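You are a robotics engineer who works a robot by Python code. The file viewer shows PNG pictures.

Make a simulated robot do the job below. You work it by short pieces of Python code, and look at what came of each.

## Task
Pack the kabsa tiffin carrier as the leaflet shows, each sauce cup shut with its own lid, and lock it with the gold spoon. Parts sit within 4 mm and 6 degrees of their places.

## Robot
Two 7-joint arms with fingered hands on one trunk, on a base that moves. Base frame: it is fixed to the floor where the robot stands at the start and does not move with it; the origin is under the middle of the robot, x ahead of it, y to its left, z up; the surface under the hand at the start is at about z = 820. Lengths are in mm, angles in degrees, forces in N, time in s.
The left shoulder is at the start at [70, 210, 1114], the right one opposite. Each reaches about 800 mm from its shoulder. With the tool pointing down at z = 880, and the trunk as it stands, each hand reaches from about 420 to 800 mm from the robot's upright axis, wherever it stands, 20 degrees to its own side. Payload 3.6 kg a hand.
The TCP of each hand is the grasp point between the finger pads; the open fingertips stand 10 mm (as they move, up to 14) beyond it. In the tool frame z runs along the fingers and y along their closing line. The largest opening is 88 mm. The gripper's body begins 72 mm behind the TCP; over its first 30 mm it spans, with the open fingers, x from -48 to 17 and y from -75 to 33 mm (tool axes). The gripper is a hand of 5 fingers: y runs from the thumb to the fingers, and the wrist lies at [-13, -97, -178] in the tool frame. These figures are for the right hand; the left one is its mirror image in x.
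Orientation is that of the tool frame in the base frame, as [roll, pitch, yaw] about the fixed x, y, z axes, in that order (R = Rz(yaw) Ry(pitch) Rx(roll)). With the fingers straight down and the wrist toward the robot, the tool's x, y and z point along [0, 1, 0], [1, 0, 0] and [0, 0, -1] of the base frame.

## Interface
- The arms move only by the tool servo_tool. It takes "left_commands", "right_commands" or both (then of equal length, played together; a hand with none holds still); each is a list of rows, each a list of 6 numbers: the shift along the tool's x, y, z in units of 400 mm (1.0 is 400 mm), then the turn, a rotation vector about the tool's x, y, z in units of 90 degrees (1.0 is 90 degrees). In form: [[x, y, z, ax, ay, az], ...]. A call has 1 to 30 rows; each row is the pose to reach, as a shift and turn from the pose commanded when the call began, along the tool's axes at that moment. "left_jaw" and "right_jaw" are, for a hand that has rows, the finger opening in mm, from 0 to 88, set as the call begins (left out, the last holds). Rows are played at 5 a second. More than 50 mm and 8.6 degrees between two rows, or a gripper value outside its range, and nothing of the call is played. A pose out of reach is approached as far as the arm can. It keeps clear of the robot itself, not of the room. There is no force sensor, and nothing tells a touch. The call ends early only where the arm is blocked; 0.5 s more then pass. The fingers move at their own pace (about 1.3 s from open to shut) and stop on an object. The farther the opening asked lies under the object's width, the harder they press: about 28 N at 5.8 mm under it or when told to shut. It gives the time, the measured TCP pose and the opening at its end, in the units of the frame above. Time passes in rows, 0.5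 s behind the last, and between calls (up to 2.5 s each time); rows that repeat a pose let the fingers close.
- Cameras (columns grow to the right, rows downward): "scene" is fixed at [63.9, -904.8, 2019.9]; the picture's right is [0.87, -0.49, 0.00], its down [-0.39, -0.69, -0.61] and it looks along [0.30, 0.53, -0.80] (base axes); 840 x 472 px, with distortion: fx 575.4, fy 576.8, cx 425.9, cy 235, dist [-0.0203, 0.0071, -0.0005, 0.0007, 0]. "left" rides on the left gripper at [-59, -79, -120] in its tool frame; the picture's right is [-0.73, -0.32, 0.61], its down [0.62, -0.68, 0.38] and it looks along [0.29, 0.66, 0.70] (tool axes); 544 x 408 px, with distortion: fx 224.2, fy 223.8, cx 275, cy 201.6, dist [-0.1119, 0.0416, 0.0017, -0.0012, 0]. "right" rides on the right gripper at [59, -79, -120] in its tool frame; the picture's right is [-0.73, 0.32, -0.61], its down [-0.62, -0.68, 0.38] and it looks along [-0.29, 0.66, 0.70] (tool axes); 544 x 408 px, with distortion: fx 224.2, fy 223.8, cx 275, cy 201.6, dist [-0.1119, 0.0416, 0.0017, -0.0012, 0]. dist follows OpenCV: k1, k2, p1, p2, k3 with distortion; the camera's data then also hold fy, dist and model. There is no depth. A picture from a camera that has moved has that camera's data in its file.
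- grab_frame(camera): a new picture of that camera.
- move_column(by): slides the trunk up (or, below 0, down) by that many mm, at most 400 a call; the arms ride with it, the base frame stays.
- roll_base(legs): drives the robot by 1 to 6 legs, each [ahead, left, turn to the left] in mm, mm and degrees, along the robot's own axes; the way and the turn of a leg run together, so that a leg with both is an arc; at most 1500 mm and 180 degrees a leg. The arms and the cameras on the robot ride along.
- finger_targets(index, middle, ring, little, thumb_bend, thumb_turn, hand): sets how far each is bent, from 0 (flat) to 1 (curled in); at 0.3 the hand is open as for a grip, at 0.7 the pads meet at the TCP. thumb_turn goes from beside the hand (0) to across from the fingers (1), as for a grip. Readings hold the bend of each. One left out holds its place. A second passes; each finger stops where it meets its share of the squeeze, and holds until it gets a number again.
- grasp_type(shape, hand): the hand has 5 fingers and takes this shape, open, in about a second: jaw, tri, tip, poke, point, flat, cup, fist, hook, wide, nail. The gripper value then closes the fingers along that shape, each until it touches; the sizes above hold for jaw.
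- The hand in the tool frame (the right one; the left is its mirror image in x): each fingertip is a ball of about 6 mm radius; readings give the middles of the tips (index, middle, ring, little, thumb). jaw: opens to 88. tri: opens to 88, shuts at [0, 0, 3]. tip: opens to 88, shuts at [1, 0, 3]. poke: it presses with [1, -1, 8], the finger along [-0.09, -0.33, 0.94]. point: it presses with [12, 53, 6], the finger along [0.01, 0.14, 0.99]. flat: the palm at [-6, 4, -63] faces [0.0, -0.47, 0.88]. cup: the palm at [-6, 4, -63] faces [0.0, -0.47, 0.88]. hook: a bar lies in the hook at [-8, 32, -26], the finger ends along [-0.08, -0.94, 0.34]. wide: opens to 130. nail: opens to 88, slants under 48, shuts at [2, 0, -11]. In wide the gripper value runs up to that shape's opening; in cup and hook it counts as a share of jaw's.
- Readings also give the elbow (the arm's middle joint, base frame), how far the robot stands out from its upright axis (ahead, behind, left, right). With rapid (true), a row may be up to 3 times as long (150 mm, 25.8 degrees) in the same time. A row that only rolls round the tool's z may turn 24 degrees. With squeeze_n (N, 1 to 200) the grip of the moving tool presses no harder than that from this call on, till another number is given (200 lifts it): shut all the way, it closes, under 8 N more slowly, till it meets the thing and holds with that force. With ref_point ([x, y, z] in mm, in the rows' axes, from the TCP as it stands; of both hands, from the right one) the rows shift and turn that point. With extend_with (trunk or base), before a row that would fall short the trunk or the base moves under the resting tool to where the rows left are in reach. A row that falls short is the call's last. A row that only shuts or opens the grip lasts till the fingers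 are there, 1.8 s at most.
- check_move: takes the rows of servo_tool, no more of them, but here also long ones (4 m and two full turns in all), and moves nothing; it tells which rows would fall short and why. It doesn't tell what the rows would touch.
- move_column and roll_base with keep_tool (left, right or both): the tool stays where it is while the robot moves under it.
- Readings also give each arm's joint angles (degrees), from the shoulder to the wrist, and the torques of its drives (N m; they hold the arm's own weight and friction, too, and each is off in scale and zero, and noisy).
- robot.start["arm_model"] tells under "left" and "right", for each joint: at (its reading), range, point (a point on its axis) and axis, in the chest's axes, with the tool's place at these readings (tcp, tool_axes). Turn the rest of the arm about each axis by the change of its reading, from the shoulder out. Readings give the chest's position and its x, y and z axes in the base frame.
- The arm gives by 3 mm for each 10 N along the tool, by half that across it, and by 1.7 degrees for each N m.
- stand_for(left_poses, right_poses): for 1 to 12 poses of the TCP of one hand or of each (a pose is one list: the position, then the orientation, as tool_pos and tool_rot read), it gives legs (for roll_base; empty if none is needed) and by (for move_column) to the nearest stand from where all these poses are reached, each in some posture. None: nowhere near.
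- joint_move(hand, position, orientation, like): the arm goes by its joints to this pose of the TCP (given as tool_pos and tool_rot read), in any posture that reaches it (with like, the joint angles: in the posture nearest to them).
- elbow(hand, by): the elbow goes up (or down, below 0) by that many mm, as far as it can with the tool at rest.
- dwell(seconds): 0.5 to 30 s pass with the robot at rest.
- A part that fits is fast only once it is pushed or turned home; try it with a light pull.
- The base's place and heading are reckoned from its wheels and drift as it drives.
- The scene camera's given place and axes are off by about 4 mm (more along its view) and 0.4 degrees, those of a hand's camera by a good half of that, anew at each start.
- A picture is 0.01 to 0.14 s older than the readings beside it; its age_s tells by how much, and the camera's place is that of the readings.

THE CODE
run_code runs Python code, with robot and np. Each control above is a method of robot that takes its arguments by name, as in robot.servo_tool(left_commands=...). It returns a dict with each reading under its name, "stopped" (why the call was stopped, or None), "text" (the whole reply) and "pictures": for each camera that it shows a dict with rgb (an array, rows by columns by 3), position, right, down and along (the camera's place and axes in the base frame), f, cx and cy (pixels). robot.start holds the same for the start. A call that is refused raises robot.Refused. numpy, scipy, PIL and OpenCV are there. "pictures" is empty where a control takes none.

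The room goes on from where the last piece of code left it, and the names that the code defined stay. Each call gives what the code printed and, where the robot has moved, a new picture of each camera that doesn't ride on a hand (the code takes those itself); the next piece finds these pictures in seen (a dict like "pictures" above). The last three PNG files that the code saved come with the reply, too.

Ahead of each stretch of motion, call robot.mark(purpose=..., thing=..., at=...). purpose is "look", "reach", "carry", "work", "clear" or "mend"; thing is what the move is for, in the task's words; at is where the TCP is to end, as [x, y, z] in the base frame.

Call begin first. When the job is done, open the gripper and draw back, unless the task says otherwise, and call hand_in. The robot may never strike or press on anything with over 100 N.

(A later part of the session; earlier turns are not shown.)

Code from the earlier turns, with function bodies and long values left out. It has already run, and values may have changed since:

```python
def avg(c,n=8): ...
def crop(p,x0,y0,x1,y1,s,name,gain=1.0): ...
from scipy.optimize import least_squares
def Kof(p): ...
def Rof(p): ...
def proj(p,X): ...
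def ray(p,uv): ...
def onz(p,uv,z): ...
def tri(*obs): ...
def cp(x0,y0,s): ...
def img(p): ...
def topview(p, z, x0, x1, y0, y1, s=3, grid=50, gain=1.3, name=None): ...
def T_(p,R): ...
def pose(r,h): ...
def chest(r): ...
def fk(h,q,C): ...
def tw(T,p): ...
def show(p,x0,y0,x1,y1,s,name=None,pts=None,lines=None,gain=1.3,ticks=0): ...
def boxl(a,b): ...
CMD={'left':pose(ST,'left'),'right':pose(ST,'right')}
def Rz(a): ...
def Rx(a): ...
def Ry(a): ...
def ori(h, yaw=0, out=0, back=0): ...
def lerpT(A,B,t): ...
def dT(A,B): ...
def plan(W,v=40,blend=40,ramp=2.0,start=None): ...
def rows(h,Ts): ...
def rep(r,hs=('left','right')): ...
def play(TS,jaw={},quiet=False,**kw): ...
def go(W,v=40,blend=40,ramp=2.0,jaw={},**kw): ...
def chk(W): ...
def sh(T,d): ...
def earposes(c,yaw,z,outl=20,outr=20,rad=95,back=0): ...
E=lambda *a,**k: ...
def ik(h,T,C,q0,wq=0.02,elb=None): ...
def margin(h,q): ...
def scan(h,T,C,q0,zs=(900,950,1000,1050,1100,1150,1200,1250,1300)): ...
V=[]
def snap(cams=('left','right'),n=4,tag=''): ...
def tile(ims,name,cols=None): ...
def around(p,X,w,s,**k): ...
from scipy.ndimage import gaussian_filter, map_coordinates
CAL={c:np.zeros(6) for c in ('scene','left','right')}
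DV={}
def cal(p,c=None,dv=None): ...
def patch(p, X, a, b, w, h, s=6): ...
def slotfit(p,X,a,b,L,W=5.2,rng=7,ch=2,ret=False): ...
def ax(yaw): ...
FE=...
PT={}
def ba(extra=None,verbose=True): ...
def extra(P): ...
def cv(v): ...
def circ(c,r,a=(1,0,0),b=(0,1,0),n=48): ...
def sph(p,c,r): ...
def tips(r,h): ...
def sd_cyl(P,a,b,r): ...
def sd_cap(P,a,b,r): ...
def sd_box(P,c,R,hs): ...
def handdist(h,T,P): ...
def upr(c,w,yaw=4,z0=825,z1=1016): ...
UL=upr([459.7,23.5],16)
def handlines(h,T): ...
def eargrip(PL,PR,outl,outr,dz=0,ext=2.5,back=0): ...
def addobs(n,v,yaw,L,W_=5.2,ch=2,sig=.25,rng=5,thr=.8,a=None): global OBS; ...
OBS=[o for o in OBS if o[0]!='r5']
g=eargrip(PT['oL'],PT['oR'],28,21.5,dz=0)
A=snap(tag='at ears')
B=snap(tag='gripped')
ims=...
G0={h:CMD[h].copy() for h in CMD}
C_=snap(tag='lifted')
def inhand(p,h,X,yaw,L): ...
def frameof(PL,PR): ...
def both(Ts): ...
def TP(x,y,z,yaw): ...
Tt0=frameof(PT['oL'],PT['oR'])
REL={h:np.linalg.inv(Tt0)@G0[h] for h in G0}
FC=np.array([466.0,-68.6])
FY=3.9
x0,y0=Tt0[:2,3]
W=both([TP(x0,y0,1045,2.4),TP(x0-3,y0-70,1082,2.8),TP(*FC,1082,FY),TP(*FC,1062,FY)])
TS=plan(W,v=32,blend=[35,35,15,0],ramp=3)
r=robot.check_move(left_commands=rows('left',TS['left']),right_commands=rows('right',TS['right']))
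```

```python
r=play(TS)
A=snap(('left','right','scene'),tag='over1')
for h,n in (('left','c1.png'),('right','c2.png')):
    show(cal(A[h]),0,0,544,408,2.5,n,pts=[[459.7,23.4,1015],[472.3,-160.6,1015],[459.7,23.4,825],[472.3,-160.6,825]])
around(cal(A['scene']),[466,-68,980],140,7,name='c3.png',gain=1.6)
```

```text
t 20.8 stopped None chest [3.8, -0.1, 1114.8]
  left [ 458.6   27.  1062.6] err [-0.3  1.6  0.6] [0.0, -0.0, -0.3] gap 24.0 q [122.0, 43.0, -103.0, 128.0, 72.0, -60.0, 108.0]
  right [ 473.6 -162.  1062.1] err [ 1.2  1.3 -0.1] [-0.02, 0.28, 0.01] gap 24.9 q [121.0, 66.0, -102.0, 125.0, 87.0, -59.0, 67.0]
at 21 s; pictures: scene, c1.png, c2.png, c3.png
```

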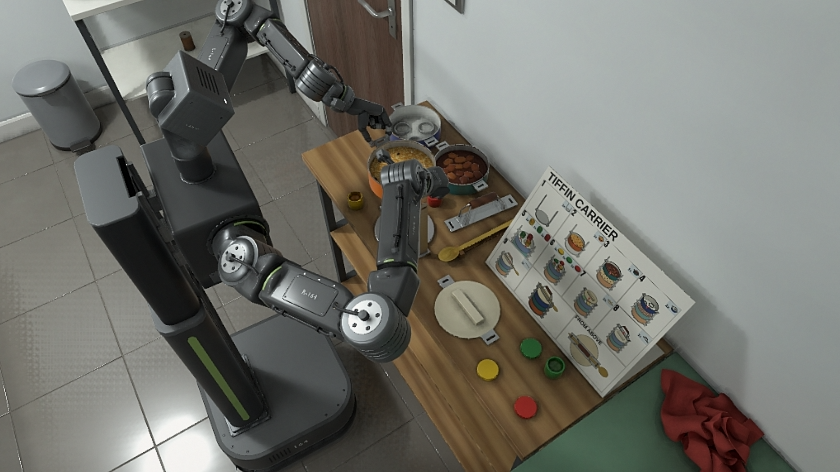

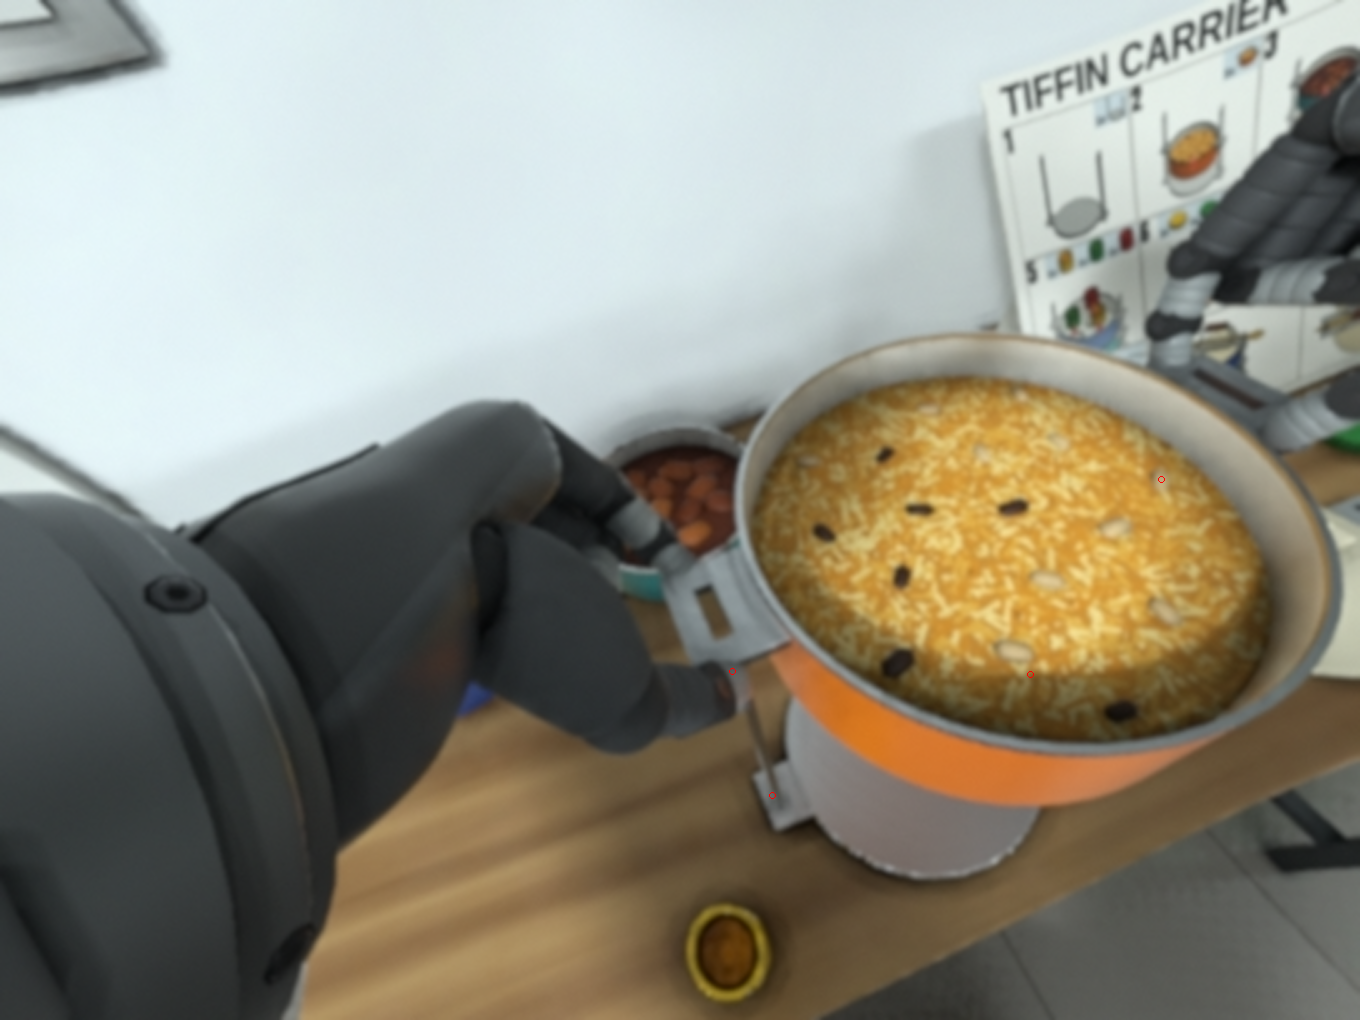

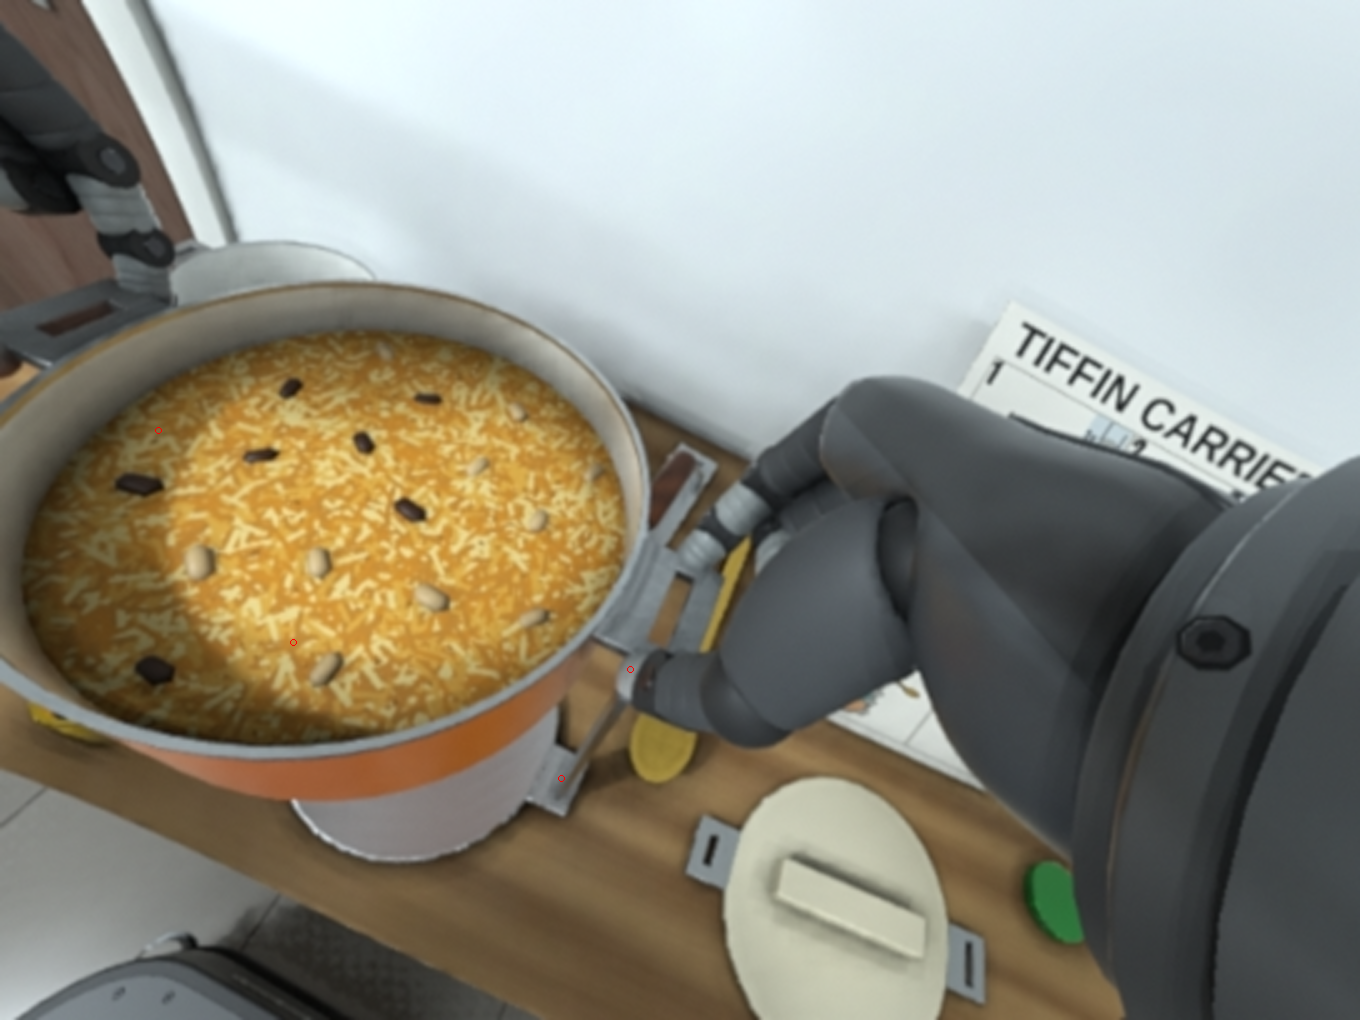

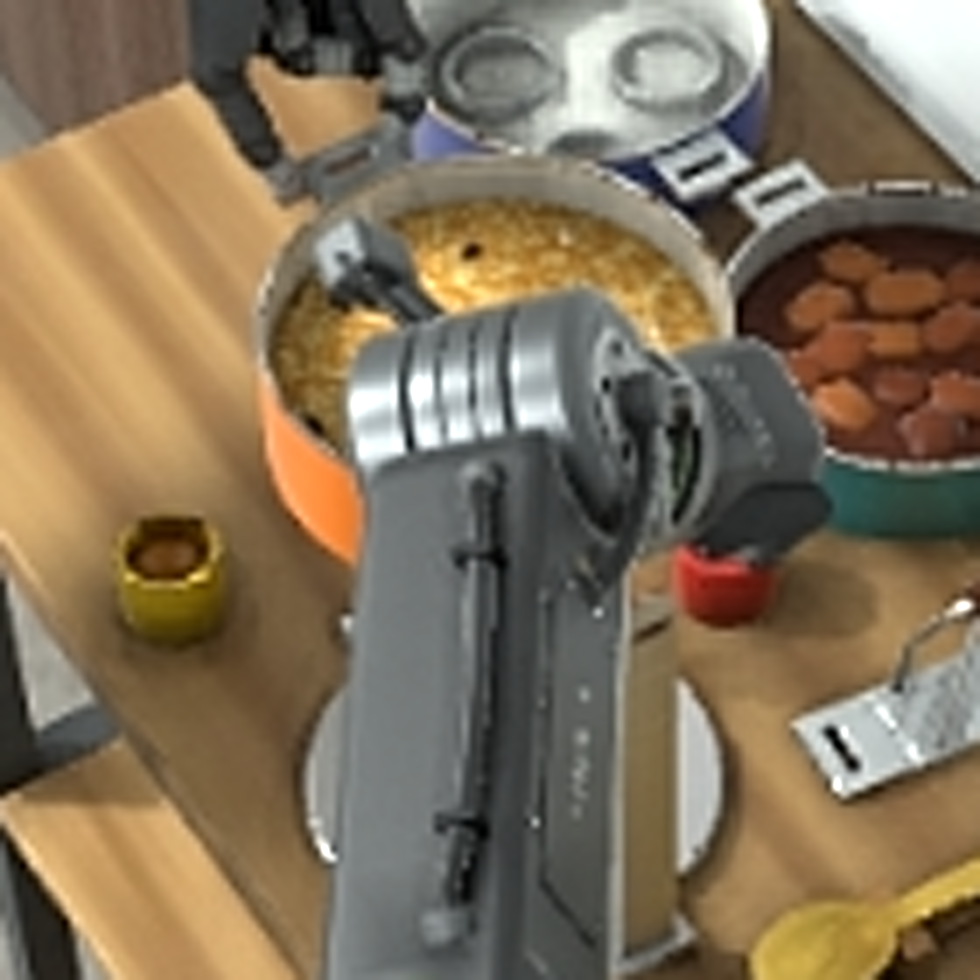

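```python
import io,contextlib
def quiet(f,*a,**k):
    with contextlib.redirect_stdout(io.StringIO()): return f(*a,**k)
print([(v['id'],v['cam'],v['tag']) for v in V])
for v in (9,10):
    for n in ('oL','oR'): addobs(n,v,2.4,FE[n][2])
    for n in ('r1','r2','r3','r4','r6','r7'): quiet(addobs,n,v,0,4.5,4.5,ch=0,sig=.7,rng=4,thr=.65)
for v in (9,10,13,14):
    for n in ('bL','bR','tL'): addobs(n,v,3.9,FE[n][2],thr=.9)
for n in ('cL','cR'): addobs(n,16,3.9,FE[n][2])
for n in ('cL','cR','bR','tL','tR','hN','hF'): quiet(addobs,n,17,FE[n][1],FE[n][2],thr=.88)
print()
import inspect
src=inspect.getsource(ba) if False else None
PN=[.35,.35,.35,.09,.09,.09]
def ba(extra=None,verbose=True):
    names=sorted({o[0] for o in OBS}); vs=sorted({o[1] for o in OBS if V[o[1]]['cam']!='scene'})
    cams=['scene','left','right']; allv=sorted({o[1] for o in OBS})
    x0=np.r_[np.concatenate([CAL[c] for c in cams]),np.concatenate([DV.get(v,np.zeros(6)) for v in vs]),np.concatenate([PT[n] for n in names])]
    nv=18+6*len(vs); byv={v:[o for o in OBS if o[1]==v] for v in allv}; ix={n:i for i,n in enumerate(names)}
    cache={}
    def f(x,det=False):
        Pn=x[nv:].reshape(-1,3); res=[]; D={}
        for v in allv:
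            c=x[6*cams.index(V[v]['cam']):][:6]; d=x[18+6*vs.index(v):][:6] if v in vs else np.zeros(6)
            ob=byv[v]; Q=Pn[[ix[o[0]] for o in ob]]; key=(v,c.tobytes(),d.tobytes(),Q.tobytes())
            if key not in cache: cache[key]=proj(cal(V[v],c,d),Q)-np.array([o[2] for o in ob])
            e=cache[key]; D[v]=[(o[0],ee) for o,ee in zip(ob,e)]
            res.append((e/np.array([o[3] for o in ob])[:,None]).ravel())
        if det: return D
        res.append(x[:6]/[3,3,5,.3,.3,.3]); res.append(x[6:18]/np.tile([1.6,1.6,2.5,.2,.2,.2],2)); res.append(x[18:nv]/np.tile(PN,len(vs)))
        if extra: res.append(np.array(extra({n:Pn[ix[n]] for n in names},x)))
        return np.concatenate(res)
    s=least_squares(f,x0,loss='soft_l1',f_scale=2.0,x_scale='jac',ftol=1e-6); x=s.x
    for i,c in enumerate(cams): CAL[c]=x[6*i:6*i+6].copy()
    for i,v in enumerate(vs): DV[v]=x[18+6*i:24+6*i].copy()
    for n in names: PT[n]=x[nv+3*ix[n]:][:3].copy()
    if verbose:
        cov=np.sqrt(np.diag(np.linalg.pinv(s.jac.T@s.jac)))
        for i,c in enumerate(cams): print(c,np.round(CAL[c],2).tolist(),'+-',np.round(cov[6*i:6*i+6],2).tolist())
        for n in names:
            if n[0]!='r': print(n,PT[n],end=' | ')
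        print()
        for v,D in f(x,True).items(): print('v',v,'rms %.2f'%np.sqrt(np.mean([e@e for _,e in D])),[(n,np.round(e,1).tolist()) for n,e in D if np.hypot(*e)>.9],np.round(DV.get(v,np.zeros(6)),2).tolist())
def extra(P,x):
    e=[]
    for a,b in (('oL','oR'),('tL','tR'),('bL','bR'),('cL','cR'),('hN','hF')):
        e.append((P[a][2]-P[b][2])/.2)
        if a!='oL': e.append((np.linalg.norm(P[a]-P[b])-np.linalg.norm(P['oL']-P['oR']))/.15)
    return e
ba(extra); print(np.linalg.norm(PT['oL']-PT['oR']))
FM=dict(x=466.0,y=-68.6,yaw=3.9,zb=825.,R=77.5,fo=101.,fw=16.5,zf=825.,d=92.2,t=1.5,wl=8.,wr=11.,zt=1015.,ch=4.,chh=5.,zh=1004.,hl=4.,hr=7.,hh=2.)
def framelines(m):
    T=TP(m['x'],m['y'],0,m['yaw']); L=[circ([0,0,m['zb']],m['R'],n=96)]
    for s,w,hw in ((1,m['wl'],m['hl']),(-1,m['wr'],m['hr'])):
        L.append([[-m['fw'],s*76,m['zf']],[-m['fw'],s*m['fo'],m['zf']],[m['fw'],s*m['fo'],m['zf']],[m['fw'],s*76,m['zf']]])
        for t in (-1,1):
            y=s*m['d']+t*m['t']; zt=m['zt']
            L.append([[-w,y,z] for z in np.linspace(m['zf'],zt-m['chh'],12)]+[[-w+m['ch'],y,zt],[w-m['ch'],y,zt]]+[[w,y,z] for z in np.linspace(zt-m['chh'],m['zf'],12)]+[[-w,y,m['zf']]])
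            L.append([[a*hw,y,m['zh']+b*m['hh']] for a,b in ((-1,-1),(1,-1),(1,1),(-1,1),(-1,-1))])
    return [tw(T,l) for l in L]
def fpt(m,p): return tw(TP(m['x'],m['y'],0,m['yaw']),p)[0]
FL=framelines(FM)
tile([around(cv(4),fpt(FM,[0,92,1005]),40,15,lines=FL),around(cv(4),fpt(FM,[0,92,825]),40,15,lines=FL),around(cv(1),fpt(FM,[0,92,930]),75,8,lines=FL),
      around(cv(2),fpt(FM,[0,-92,1005]),50,12,lines=FL),around(cv(2),fpt(FM,[0,-92,825]),50,12,lines=FL),around(cv(7),fpt(FM,[0,92,825]),60,10,lines=FL),
      around(cv(15),fpt(FM,[0,92,880]),60,10,lines=FL),around(cv(16),fpt(FM,[0,-92,880]),60,10,lines=FL),around(cv(5),fpt(FM,[0,-92,915]),75,8,lines=FL)],'c1.png',3)
```

```text
[(0, 'scene', 'start'), (1, 'left', 'start'), (2, 'right', 'start'), (3, 'left', 'pre1'), (4, 'right', 'pre1'), (5, 'scene', 'pre1'), (6, 'left', 'pre2'), (7, 'right', 'pre2'), (8, 'scene', 'pre2'), (9, 'left', 'at ears'), (10, 'right', 'at ears'), (11, 'left', 'gripped'), (12, 'right', 'gripped'), (13, 'left', 'lifted'), (14, 'right', 'lifted'), (15, 'left', 'over1'), (16, 'right', 'over1'), (17, 'scene', 'over1')]
oL v9 0.99 [1.1 0.2 0. ] ; oR v9 0.93 [ 0.3 -0.1  0. ] ; oL v10 0.86 [-0.  -0.1  0. ] ; oR v10 0.96 [-0.  -0.6  0. ] ; bL v9 0.96 [ 0.9 -0.4  0. ] ; bR v9 0.96 [ 2.1 -0.9  0. ] ; tL v9 0.95 [ 1.2 -1.1  0. ] ; bL v10 0.97 [ 0.1 -0.4  0. ] ; bR v10 0.99 [ 0.9 -0.6  0. ] ; tL v10 0.97 [ 0.7 -0.4  0. ] ; bL v13 0.98 [ 1.7 -0.2  0. ] ; bR v13 0.97 [ 1.6 -0.1  0. ] ; tL v13 0.96 [ 0.9 -0.4  0. ] ; bL v14 0.94 [ 1.1 -0.9  0. ] ; bR v14 0.99 [ 1.6 -1.9  0. ] ; tL v14 0.98 [ 1.6 -1.7  0. ] ; cL v16 0.99 [-0.9 -1.2  0. ] ; cR v16 0.99 [-1.3 -2.1  0. ] ; 
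scene [-1.38, 0.98, 5.25, -0.17, 0.1, -0.03] +- [2.43, 2.51, 2.76, 0.1, 0.09, 0.1]
left [0.73, -0.81, -0.33, 0.18, -0.06, -0.38] +- [0.98, 1.1, 1.46, 0.1, 0.1, 0.09]
right [-1.41, 0.29, 4.21, -0.04, -0.1, -0.07] +- [0.96, 1.05, 1.42, 0.1, 0.08, 0.08]
bL [655.3 326.4 864.5] | bR [668.7 142.6 864.5] | cL [ 479.6 -260.2  823.8] | cR [ 492.2 -444.1  823.8] | hF [ 764.7 -125.6  825. ] | hN [ 580.6 -118.6  825. ] | oL [475.8 306.5 866.4] | oR [483.2 122.4 866.3] | tL [690.3 117.9 860.8] | tR [702.8 -65.9 860.8] | 
v 0 rms 0.12 [] [0.0, 0.0, 0.0, 0.0, 0.0, 0.0]
v 1 rms 0.29 [] [-0.04, -0.08, -0.01, 0.08, -0.01, -0.02]
v 2 rms 0.13 [] [0.17, 0.19, -0.08, -0.04, 0.02, -0.06]
v 3 rms 0.22 [] [0.12, -0.19, 0.18, 0.04, 0.04, 0.02]
v 4 rms 0.30 [('r3', [0.8, 0.5])] [0.1, 0.36, 0.03, -0.12, 0.01, -0.08]
v 5 rms 0.15 [] [0.0, 0.0, 0.0, 0.0, 0.0, 0.0]
v 6 rms 0.26 [] [-0.3, -0.14, -0.04, 0.02, -0.04, 0.02]
v 7 rms 0.23 [] [0.09, -0.33, -0.33, 0.06, 0.08, 0.18]
v 9 rms 0.29 [] [0.18, 0.19, -0.07, -0.05, -0.03, -0.05]
v 10 rms 0.31 [] [-0.1, -0.07, 0.17, 0.01, 0.02, 0.03]
v 13 rms 0.20 [] [0.05, 0.18, -0.07, -0.05, 0.04, -0.02]
v 14 rms 0.18 [] [-0.34, -0.02, 0.12, -0.01, -0.12, -0.02]
v 16 rms 0.10 [] [-0.02, -0.1, 0.14, 0.1, -0.04, -0.02]
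v 17 rms 0.11 [] [0.0, 0.0, 0.0, 0.0, 0.0, 0.0]
184.26695967296112
at 21 s; pictures: c1.png
```

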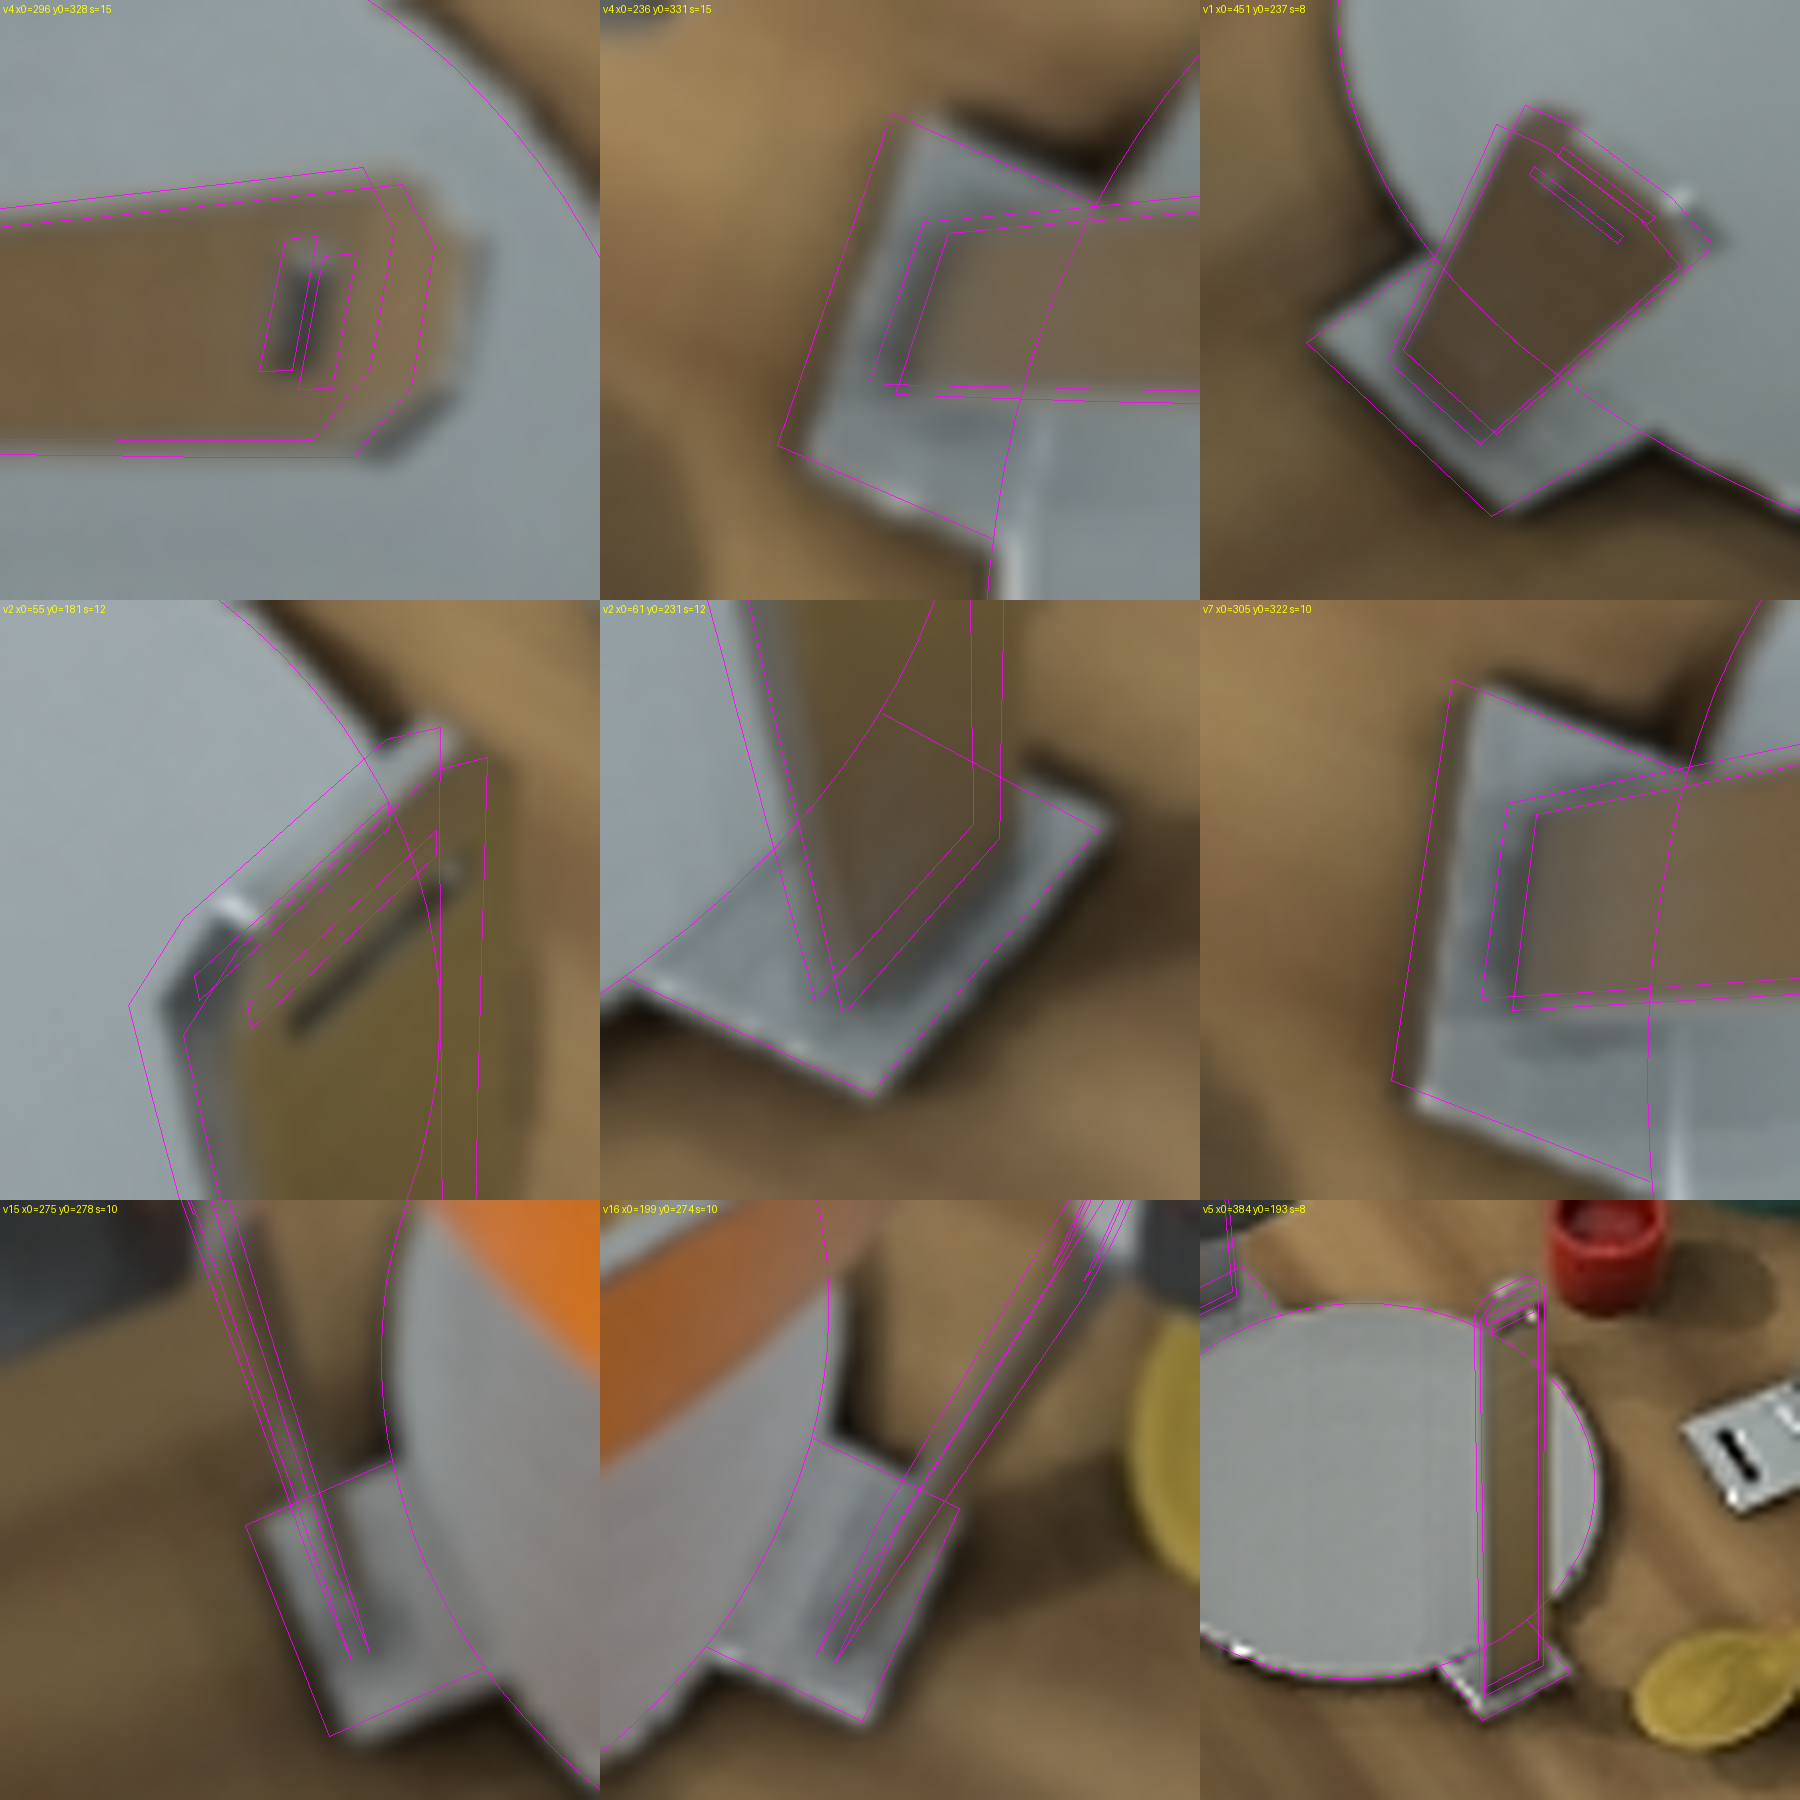

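```python
def findedge(p,uv,nrm,rng=2.5,sgn=None,w=None):
    t=np.arange(-rng-1,rng+1.01,.1); a=img(p); out=[]
    P=uv[:,None,:]+t[None,:,None]*nrm[:,None,:]
    prof=np.stack([map_coordinates(a[...,c],[P[...,1],P[...,0]],order=3,mode='nearest') for c in range(3)],-1)
    g=np.gradient(gaussian_filter(prof,(0,3,0)),axis=1)*10
    if w is not None: mag=g@np.array(w,float); mag=np.abs(mag) if sgn is None else sgn*mag
    else: mag=np.linalg.norm(g,axis=2)
    mag[:,:10]=0; mag[:,-10:]=0; k=mag.argmax(1)
    ok=(k>10)&(k<len(t)-11)
    return t[k],mag[np.arange(len(k)),k]*ok
def seg(a,b,n,t0=.15,t1=.85): 
    a=np.array(a,float); b=np.array(b,float); t=np.linspace(t0,t1,n); return a+np.outer(t,b-a),np.tile((b-a)/np.linalg.norm(b-a),(n,1))
def arc(c,r,a0,a1,n):
    t=np.radians(np.linspace(a0,a1,n)); return np.array(c,float)+r*np.c_[np.cos(t),np.sin(t),0*t],np.c_[-np.sin(t),np.cos(t),0*t]
def edgefit(m,keys,specs,world,iters=4,rng=2.5,prior={},vp=[.3,.3,.3,.06,.06,.06],minmag=3,verbose=True,upd=False):
    # specs: (view, fn(m)->(pts,tangents) in model frame, weights or None, sigma)
    m=dict(m); vs=sorted({s[0] for s in specs}); dv={v:np.zeros(6) for v in vs}
    vw=lambda v,d: cal(V[v],None,DV.get(v,np.zeros(6))+d)
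    for it in range(iters):
        meas=[]
        for v,fn,w,sg in specs:
            p=vw(v,dv[v]); X,Tn=fn(m); T=world(m); uv=proj(p,tw(T,X)); tt=proj(p,tw(T,X+.3*Tn))-uv; tt/=np.linalg.norm(tt,axis=1,keepdims=True)
            n=np.c_[-tt[:,1],tt[:,0]]; o,mg=findedge(p,uv,n,rng if it<iters-1 else min(rng,1.5),w=w)
            H_,W_=p['rgb'].shape[:2]; ok=(mg>minmag)&(uv[:,0]>3)&(uv[:,0]<W_-4)&(uv[:,1]>3)&(uv[:,1]<H_-4)
            meas.append((uv+o[:,None]*n,n,ok))
        def f(x,det=False):
            mm=dict(m); mm.update(zip(keys,x)); T=world(mm); res=[]
            ps={v:vw(v,x[len(keys)+6*i:][:6]) for i,v in enumerate(vs)}
            for (v,fn,w,sg),(q,n,ok) in zip(specs,meas):
                e=((proj(ps[v],tw(T,fn(mm)[0]))-q)*n).sum(1)[ok]
                res.append(e if det else e/(sg*np.sqrt(max(1,len(e)/3))))
            if det: return res
            res.append(x[len(keys):]/np.tile(vp,len(vs)))
            res.append([(mm[k]-a)/b for k,(a,b) in prior.items()])
            return np.concatenate(res)
        s=least_squares(f,np.r_[[m[k] for k in keys],np.concatenate([dv[v] for v in vs])],loss='soft_l1',f_scale=.7)
        m.update(zip(keys,s.x)); dv={v:s.x[len(keys)+6*i:][:6] for i,v in enumerate(vs)}
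    if verbose:
        cov=np.sqrt(np.diag(np.linalg.pinv(s.jac.T@s.jac)))
        print({k:f'{m[k]:.2f}~{c:.2f}' for k,c in zip(keys,cov)})
        if verbose>1: print([f'{i}:v{sp[0]}:{len(e)}:{np.mean(e) if len(e) else 0:.2f}' for i,(sp,e) in enumerate(zip(specs,f(s.x,True)))])
    if upd:
        for v in vs: DV[v]=DV.get(v,np.zeros(6))+dv[v]
    return m,dv
fworld=lambda m:TP(m['x'],m['y'],0,m['yaw'])
def ue(s,sx,so,z0,z1,n=10):   # upright s (+1 left), x side, so=+1 outer face
    return lambda m:seg([sx*m['wl' if s>0 else 'wr'],s*(m['d']+so*m['t']),z0],[sx*m['wl' if s>0 else 'wr'],s*(m['d']+so*m['t']),z1],n,0,1)
def ut(s,so): return lambda m:seg([-(m['wl' if s>0 else 'wr']-m['ch']),s*(m['d']+so*m['t']),m['zt']],[(m['wl' if s>0 else 'wr']-m['ch']),s*(m['d']+so*m['t']),m['zt']],4,.25,.75)
def uc(s,sx,so): return lambda m:seg([sx*(m['wl' if s>0 else 'wr']-m['ch']),s*(m['d']+so*m['t']),m['zt']],[sx*m['wl' if s>0 else 'wr'],s*(m['d']+so*m['t']),m['zt']-m['chh']],3,.35,.65)
def fo(s): return lambda m:seg([-m['fw'],s*m['fo'],m['zf']],[m['fw'],s*m['fo'],m['zf']],8)
def fs(s,sx,lo=0): return lambda m:seg([sx*m['fw'],s*78,m['zf']-lo*m['fh']],[sx*m['fw'],s*m['fo'],m['zf']-lo*m['fh']],6)
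def fd(a0,a1,n=14,lo=0): return lambda m:arc([0,0,m['zb']-lo*m['fh']],m['R'],a0,a1,n)
BL=(0,0,1); BR=(-1,0,1)
FSP=[(4,ue(1,1,1,900,1005),BR,.2),(4,ue(1,-1,1,900,1005),BR,.2),(4,ut(1,1),BR,.3),(4,uc(1,1,1),BR,.3),(4,fo(1),BL,.3),(4,fs(1,1),BL,.3),(4,fd(-60,70),BL,.3),
 (7,ue(1,1,1,850,900),BR,.25),(7,ue(1,-1,1,850,900),BR,.25),(7,fo(1),BL,.3),(7,fs(1,1),BL,.3),
 (1,ue(1,1,1,900,1005),BR,.3),(1,ue(1,-1,1,900,1005),BR,.3),(1,fo(1),BL,.3),(1,fs(1,1),BL,.3),(1,fd(-20,70),BL,.3),(1,ut(1,1),BR,.4),
 (2,ue(-1,-1,1,930,1005),BR,.25),(2,ue(-1,-1,-1,900,1005),BL,.25),(2,ue(-1,1,1,900,1000),(1,0,0),.4),(2,ut(-1,1),BR,.3),(2,ut(-1,-1),BL,.5),(2,fs(-1,1),BL,.3),(2,fo(-1),BL,.4),(2,fd(-55,30),BL,.3),(2,fd(-160,-108),BL,.5),
 (5,fd(-50,-20,6),BL,.2),(5,fd(10,70,8),BL,.2),(5,fd(110,150,8),BL,.2),(5,ue(-1,1,1,870,970),BR,.15),(5,ue(-1,-1,-1,870,970),BL,.2),
 (15,fo(1),BL,.3),(15,fs(1,1),BL,.3),(15,fd(50,75,6),BL,.3),(15,fd(108,240),BL,.4),
 (16,fo(-1),BL,.3),(16,fs(-1,1),BL,.3),(16,fd(-75,-55,6),BL,.3),(16,fd(-230,-108),BL,.4)]
FM.update(x=465.5,y=-70.2,t=1.9,fh=0,zt=1016)
FM,dv=edgefit(FM,['x','y','yaw','zb','zf','R','fo','fw','d','t','wl','wr','zt','ch'],FSP,fworld,prior={'d':(92.1,.15),'ch':(4,1)},verbose=2,upd=True)
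print({v:np.round(d,2).tolist() for v,d in dv.items()})
FL=framelines(FM)
tile([around(cv(4),fpt(FM,[0,92,1005]),40,15,lines=FL),around(cv(4),fpt(FM,[0,92,825]),40,15,lines=FL),around(cv(1),fpt(FM,[0,92,930]),75,8,lines=FL),
      around(cv(2),fpt(FM,[0,-92,1005]),50,12,lines=FL),around(cv(2),fpt(FM,[0,-92,825]),50,12,lines=FL),around(cv(7),fpt(FM,[0,92,825]),60,10,lines=FL),
      around(cv(15),fpt(FM,[0,92,880]),60,10,lines=FL,gain=1.8),around(cv(16),fpt(FM,[0,-92,880]),60,10,lines=FL,gain=1.8),around(cv(5),fpt(FM,[0,-92,915]),75,8,lines=FL)],'c1.png',3)
```

```text
{'x': '465.80~0.32', 'y': '-69.92~0.29', 'yaw': '4.04~0.09', 'zb': '826.90~0.88', 'zf': '826.08~0.98', 'R': '77.87~0.16', 'fo': '100.24~0.26', 'fw': '17.62~0.23', 'd': '92.31~0.27', 't': '1.77~0.10', 'wl': '7.76~0.06', 'wr': '10.69~0.16', 'zt': '1021.29~0.80', 'ch': '6.09~0.94'}
['0:v4:10:0.06', '1:v4:10:0.08', '2:v4:4:-0.09', '3:v4:3:0.31', '4:v4:8:-0.11', '5:v4:6:0.10', '6:v4:14:0.10', '7:v7:10:0.10', '8:v7:10:-0.08', '9:v7:8:-0.04', '10:v7:6:0.08', '11:v1:10:-0.22', '12:v1:10:-0.02', '13:v1:8:-0.00', '14:v1:6:-0.27', '15:v1:14:-0.05', '16:v1:4:0.27', '17:v2:9:-0.03', '18:v2:10:0.05', '19:v2:5:-0.29', '20:v2:4:0.22', '21:v2:1:-1.42', '22:v2:3:-0.05', '23:v2:8:-0.19', '24:v2:9:-0.02', '25:v2:8:-0.06', '26:v5:6:0.05', '27:v5:7:0.06', '28:v5:8:-0.02', '29:v5:10:0.06', '30:v5:10:-0.15', '31:v15:8:0.00', '32:v15:6:-0.12', '33:v15:6:0.12', '34:v15:11:-0.28', '35:v16:8:-0.04', '36:v16:4:-0.08', '37:v16:5:-0.04', '38:v16:11:0.11']
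{1: [0.07, -0.34, -0.03, -0.02, 0.04, 0.0], 2: [-0.13, 0.21, -0.01, 0.01, -0.05, 0.01], 4: [-0.08, 0.11, -0.16, -0.0, -0.03, 0.03], 5: [-0.04, -0.01, -0.0, 0.01, -0.04, 0.01], 7: [0.07, -0.08, 0.05, 0.02, 0.01, -0.01], 15: [-0.11, -0.15, 0.15, 0.11, -0.12, -0.01], 16: [-0.12, -0.04, -0.04, 0.01, -0.05, 0.01]}
at 21 s; pictures: c1.png
```

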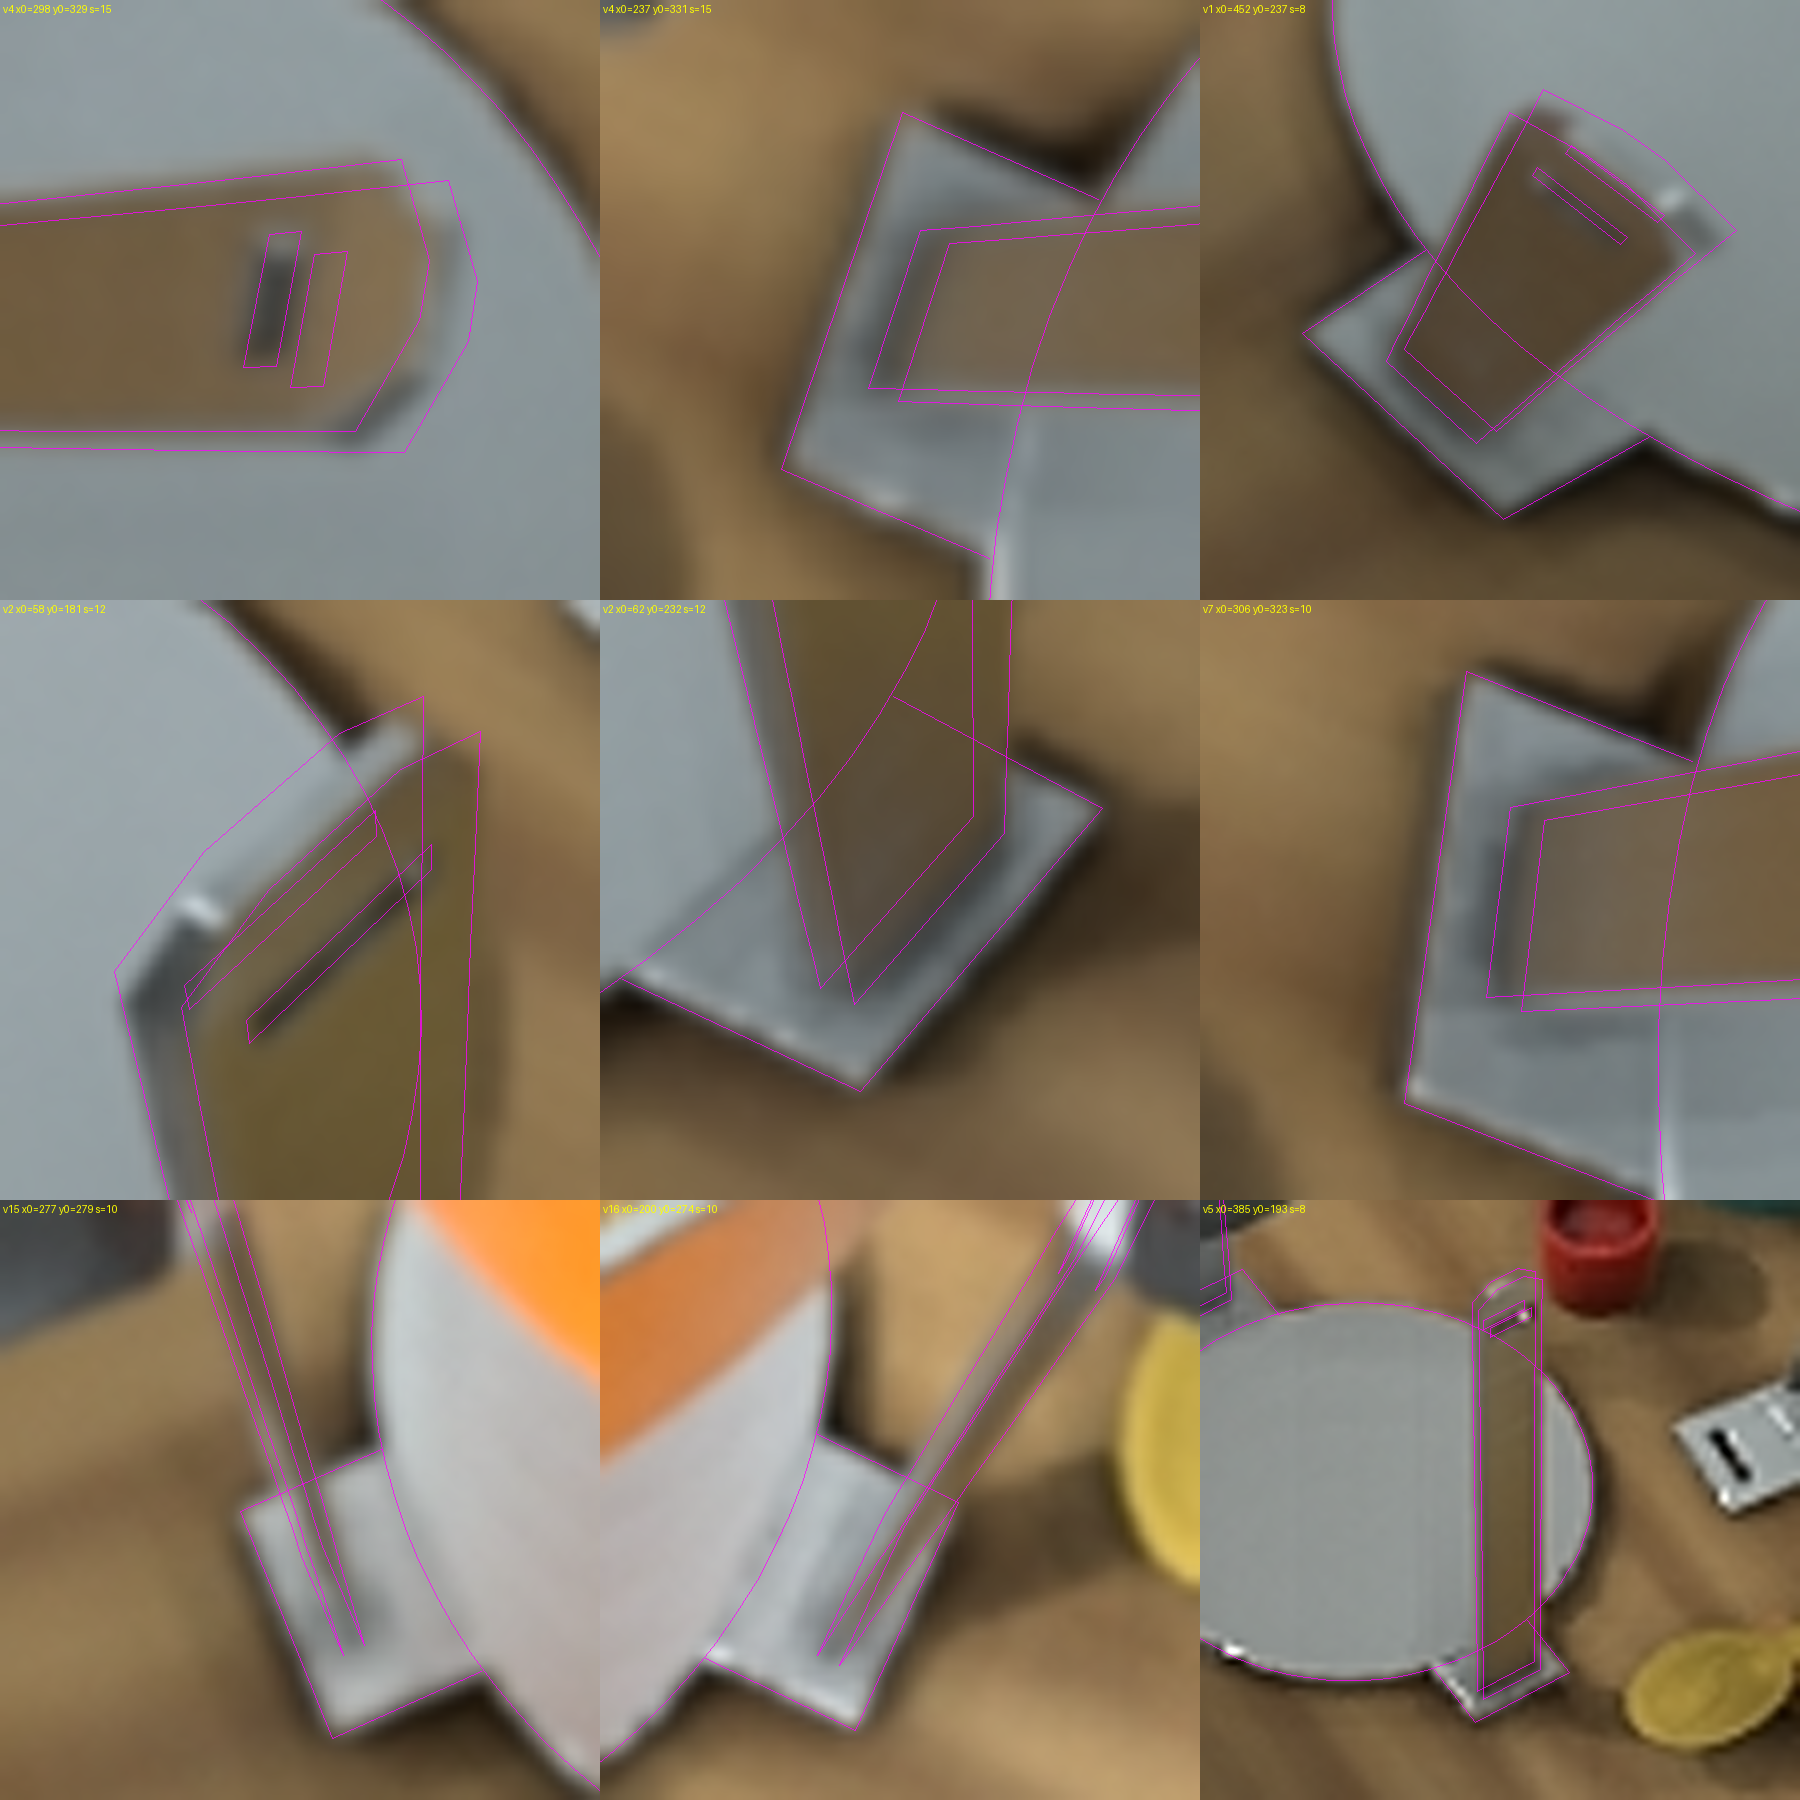

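```python
FM.update(zt=1019.5,ch=3.3,chh=8.,zh=1003.5)
DIST={'left':np.linalg.norm(PT['oL']-cv(9)['position']),'right':np.linalg.norm(PT['oR']-cv(10)['position'])}
SLOT0={'left':np.linalg.inv(G0['left'])@np.r_[PT['oL'],1],'right':np.linalg.inv(G0['right'])@np.r_[PT['oR'],1]}
def earmodel(m): return T_([m['x'],m['y'],m['z']],Rz(m['yaw']))
def slots(A,Ls={'left':17.5,'right':23}):
    o={}; Fi=np.linalg.inv(fworld(FM))
    for h in ('left','right'):
        p=cal(A[h]); X=(CMD[h]@SLOT0[h])[:3]
        uv,sc,Y=slotfit(p,X,*ax(FM['yaw']),Ls[h],rng=5)
        Y=p['position']+ray(p,uv)[0]*DIST[h]; o[h]=Y
        oh='right' if h=='left' else 'left'; uv2,sc2,Y2=slotfit(cal(A[oh]),Y,*ax(FM['yaw']),Ls[h],rng=5)
        Z=tri((p,uv),(cal(A[oh]),uv2))
        s=1 if h=='left' else -1
        print(h,'uv',np.round(uv,2).tolist(),'%.2f'%sc,'in frame',np.round((Fi@np.r_[Y,1])[:3]-[0,s*FM['d'],0],2).tolist(),'stereo %.2f'%sc2,np.round((Fi@np.r_[Z[0],1])[:3]-[0,s*FM['d'],0],2).tolist(),Z[1])
    return o
o=slots(A); print(np.linalg.norm(o['left']-o['right']))
ims=[]
for h in o:
    a,b=ax(FM['yaw']); L=17.5 if h=='left' else 23
    rect=lambda c,l,w:np.array([c+i*a*l/2+j*b*w/2 for i,j in ((-1,-1),(1,-1),(1,1),(-1,1),(-1,-1))])
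    ims.append(around(cal(A[h]),o[h]-[0,0,25],80,10,lines=[rect(o[h],L,5.2),rect(o[h],34,21)]+framelines(FM),gain=1.6))
tile(ims,'c1.png')
```

```text
left uv [284.67, 243.86] 0.97 in frame [-1.32, 0.81, 1062.71] stereo 0.96 [-0.45, 0.76, 1061.82] [0.3 0.3]
right uv [268.95, 242.23] 0.77 in frame [1.67, 1.14, 1061.9] stereo 0.95 [0.7, 1.15, 1061.32] [1.1 1.1]
184.32320049124473
at 21 s; pictures: c1.png
```

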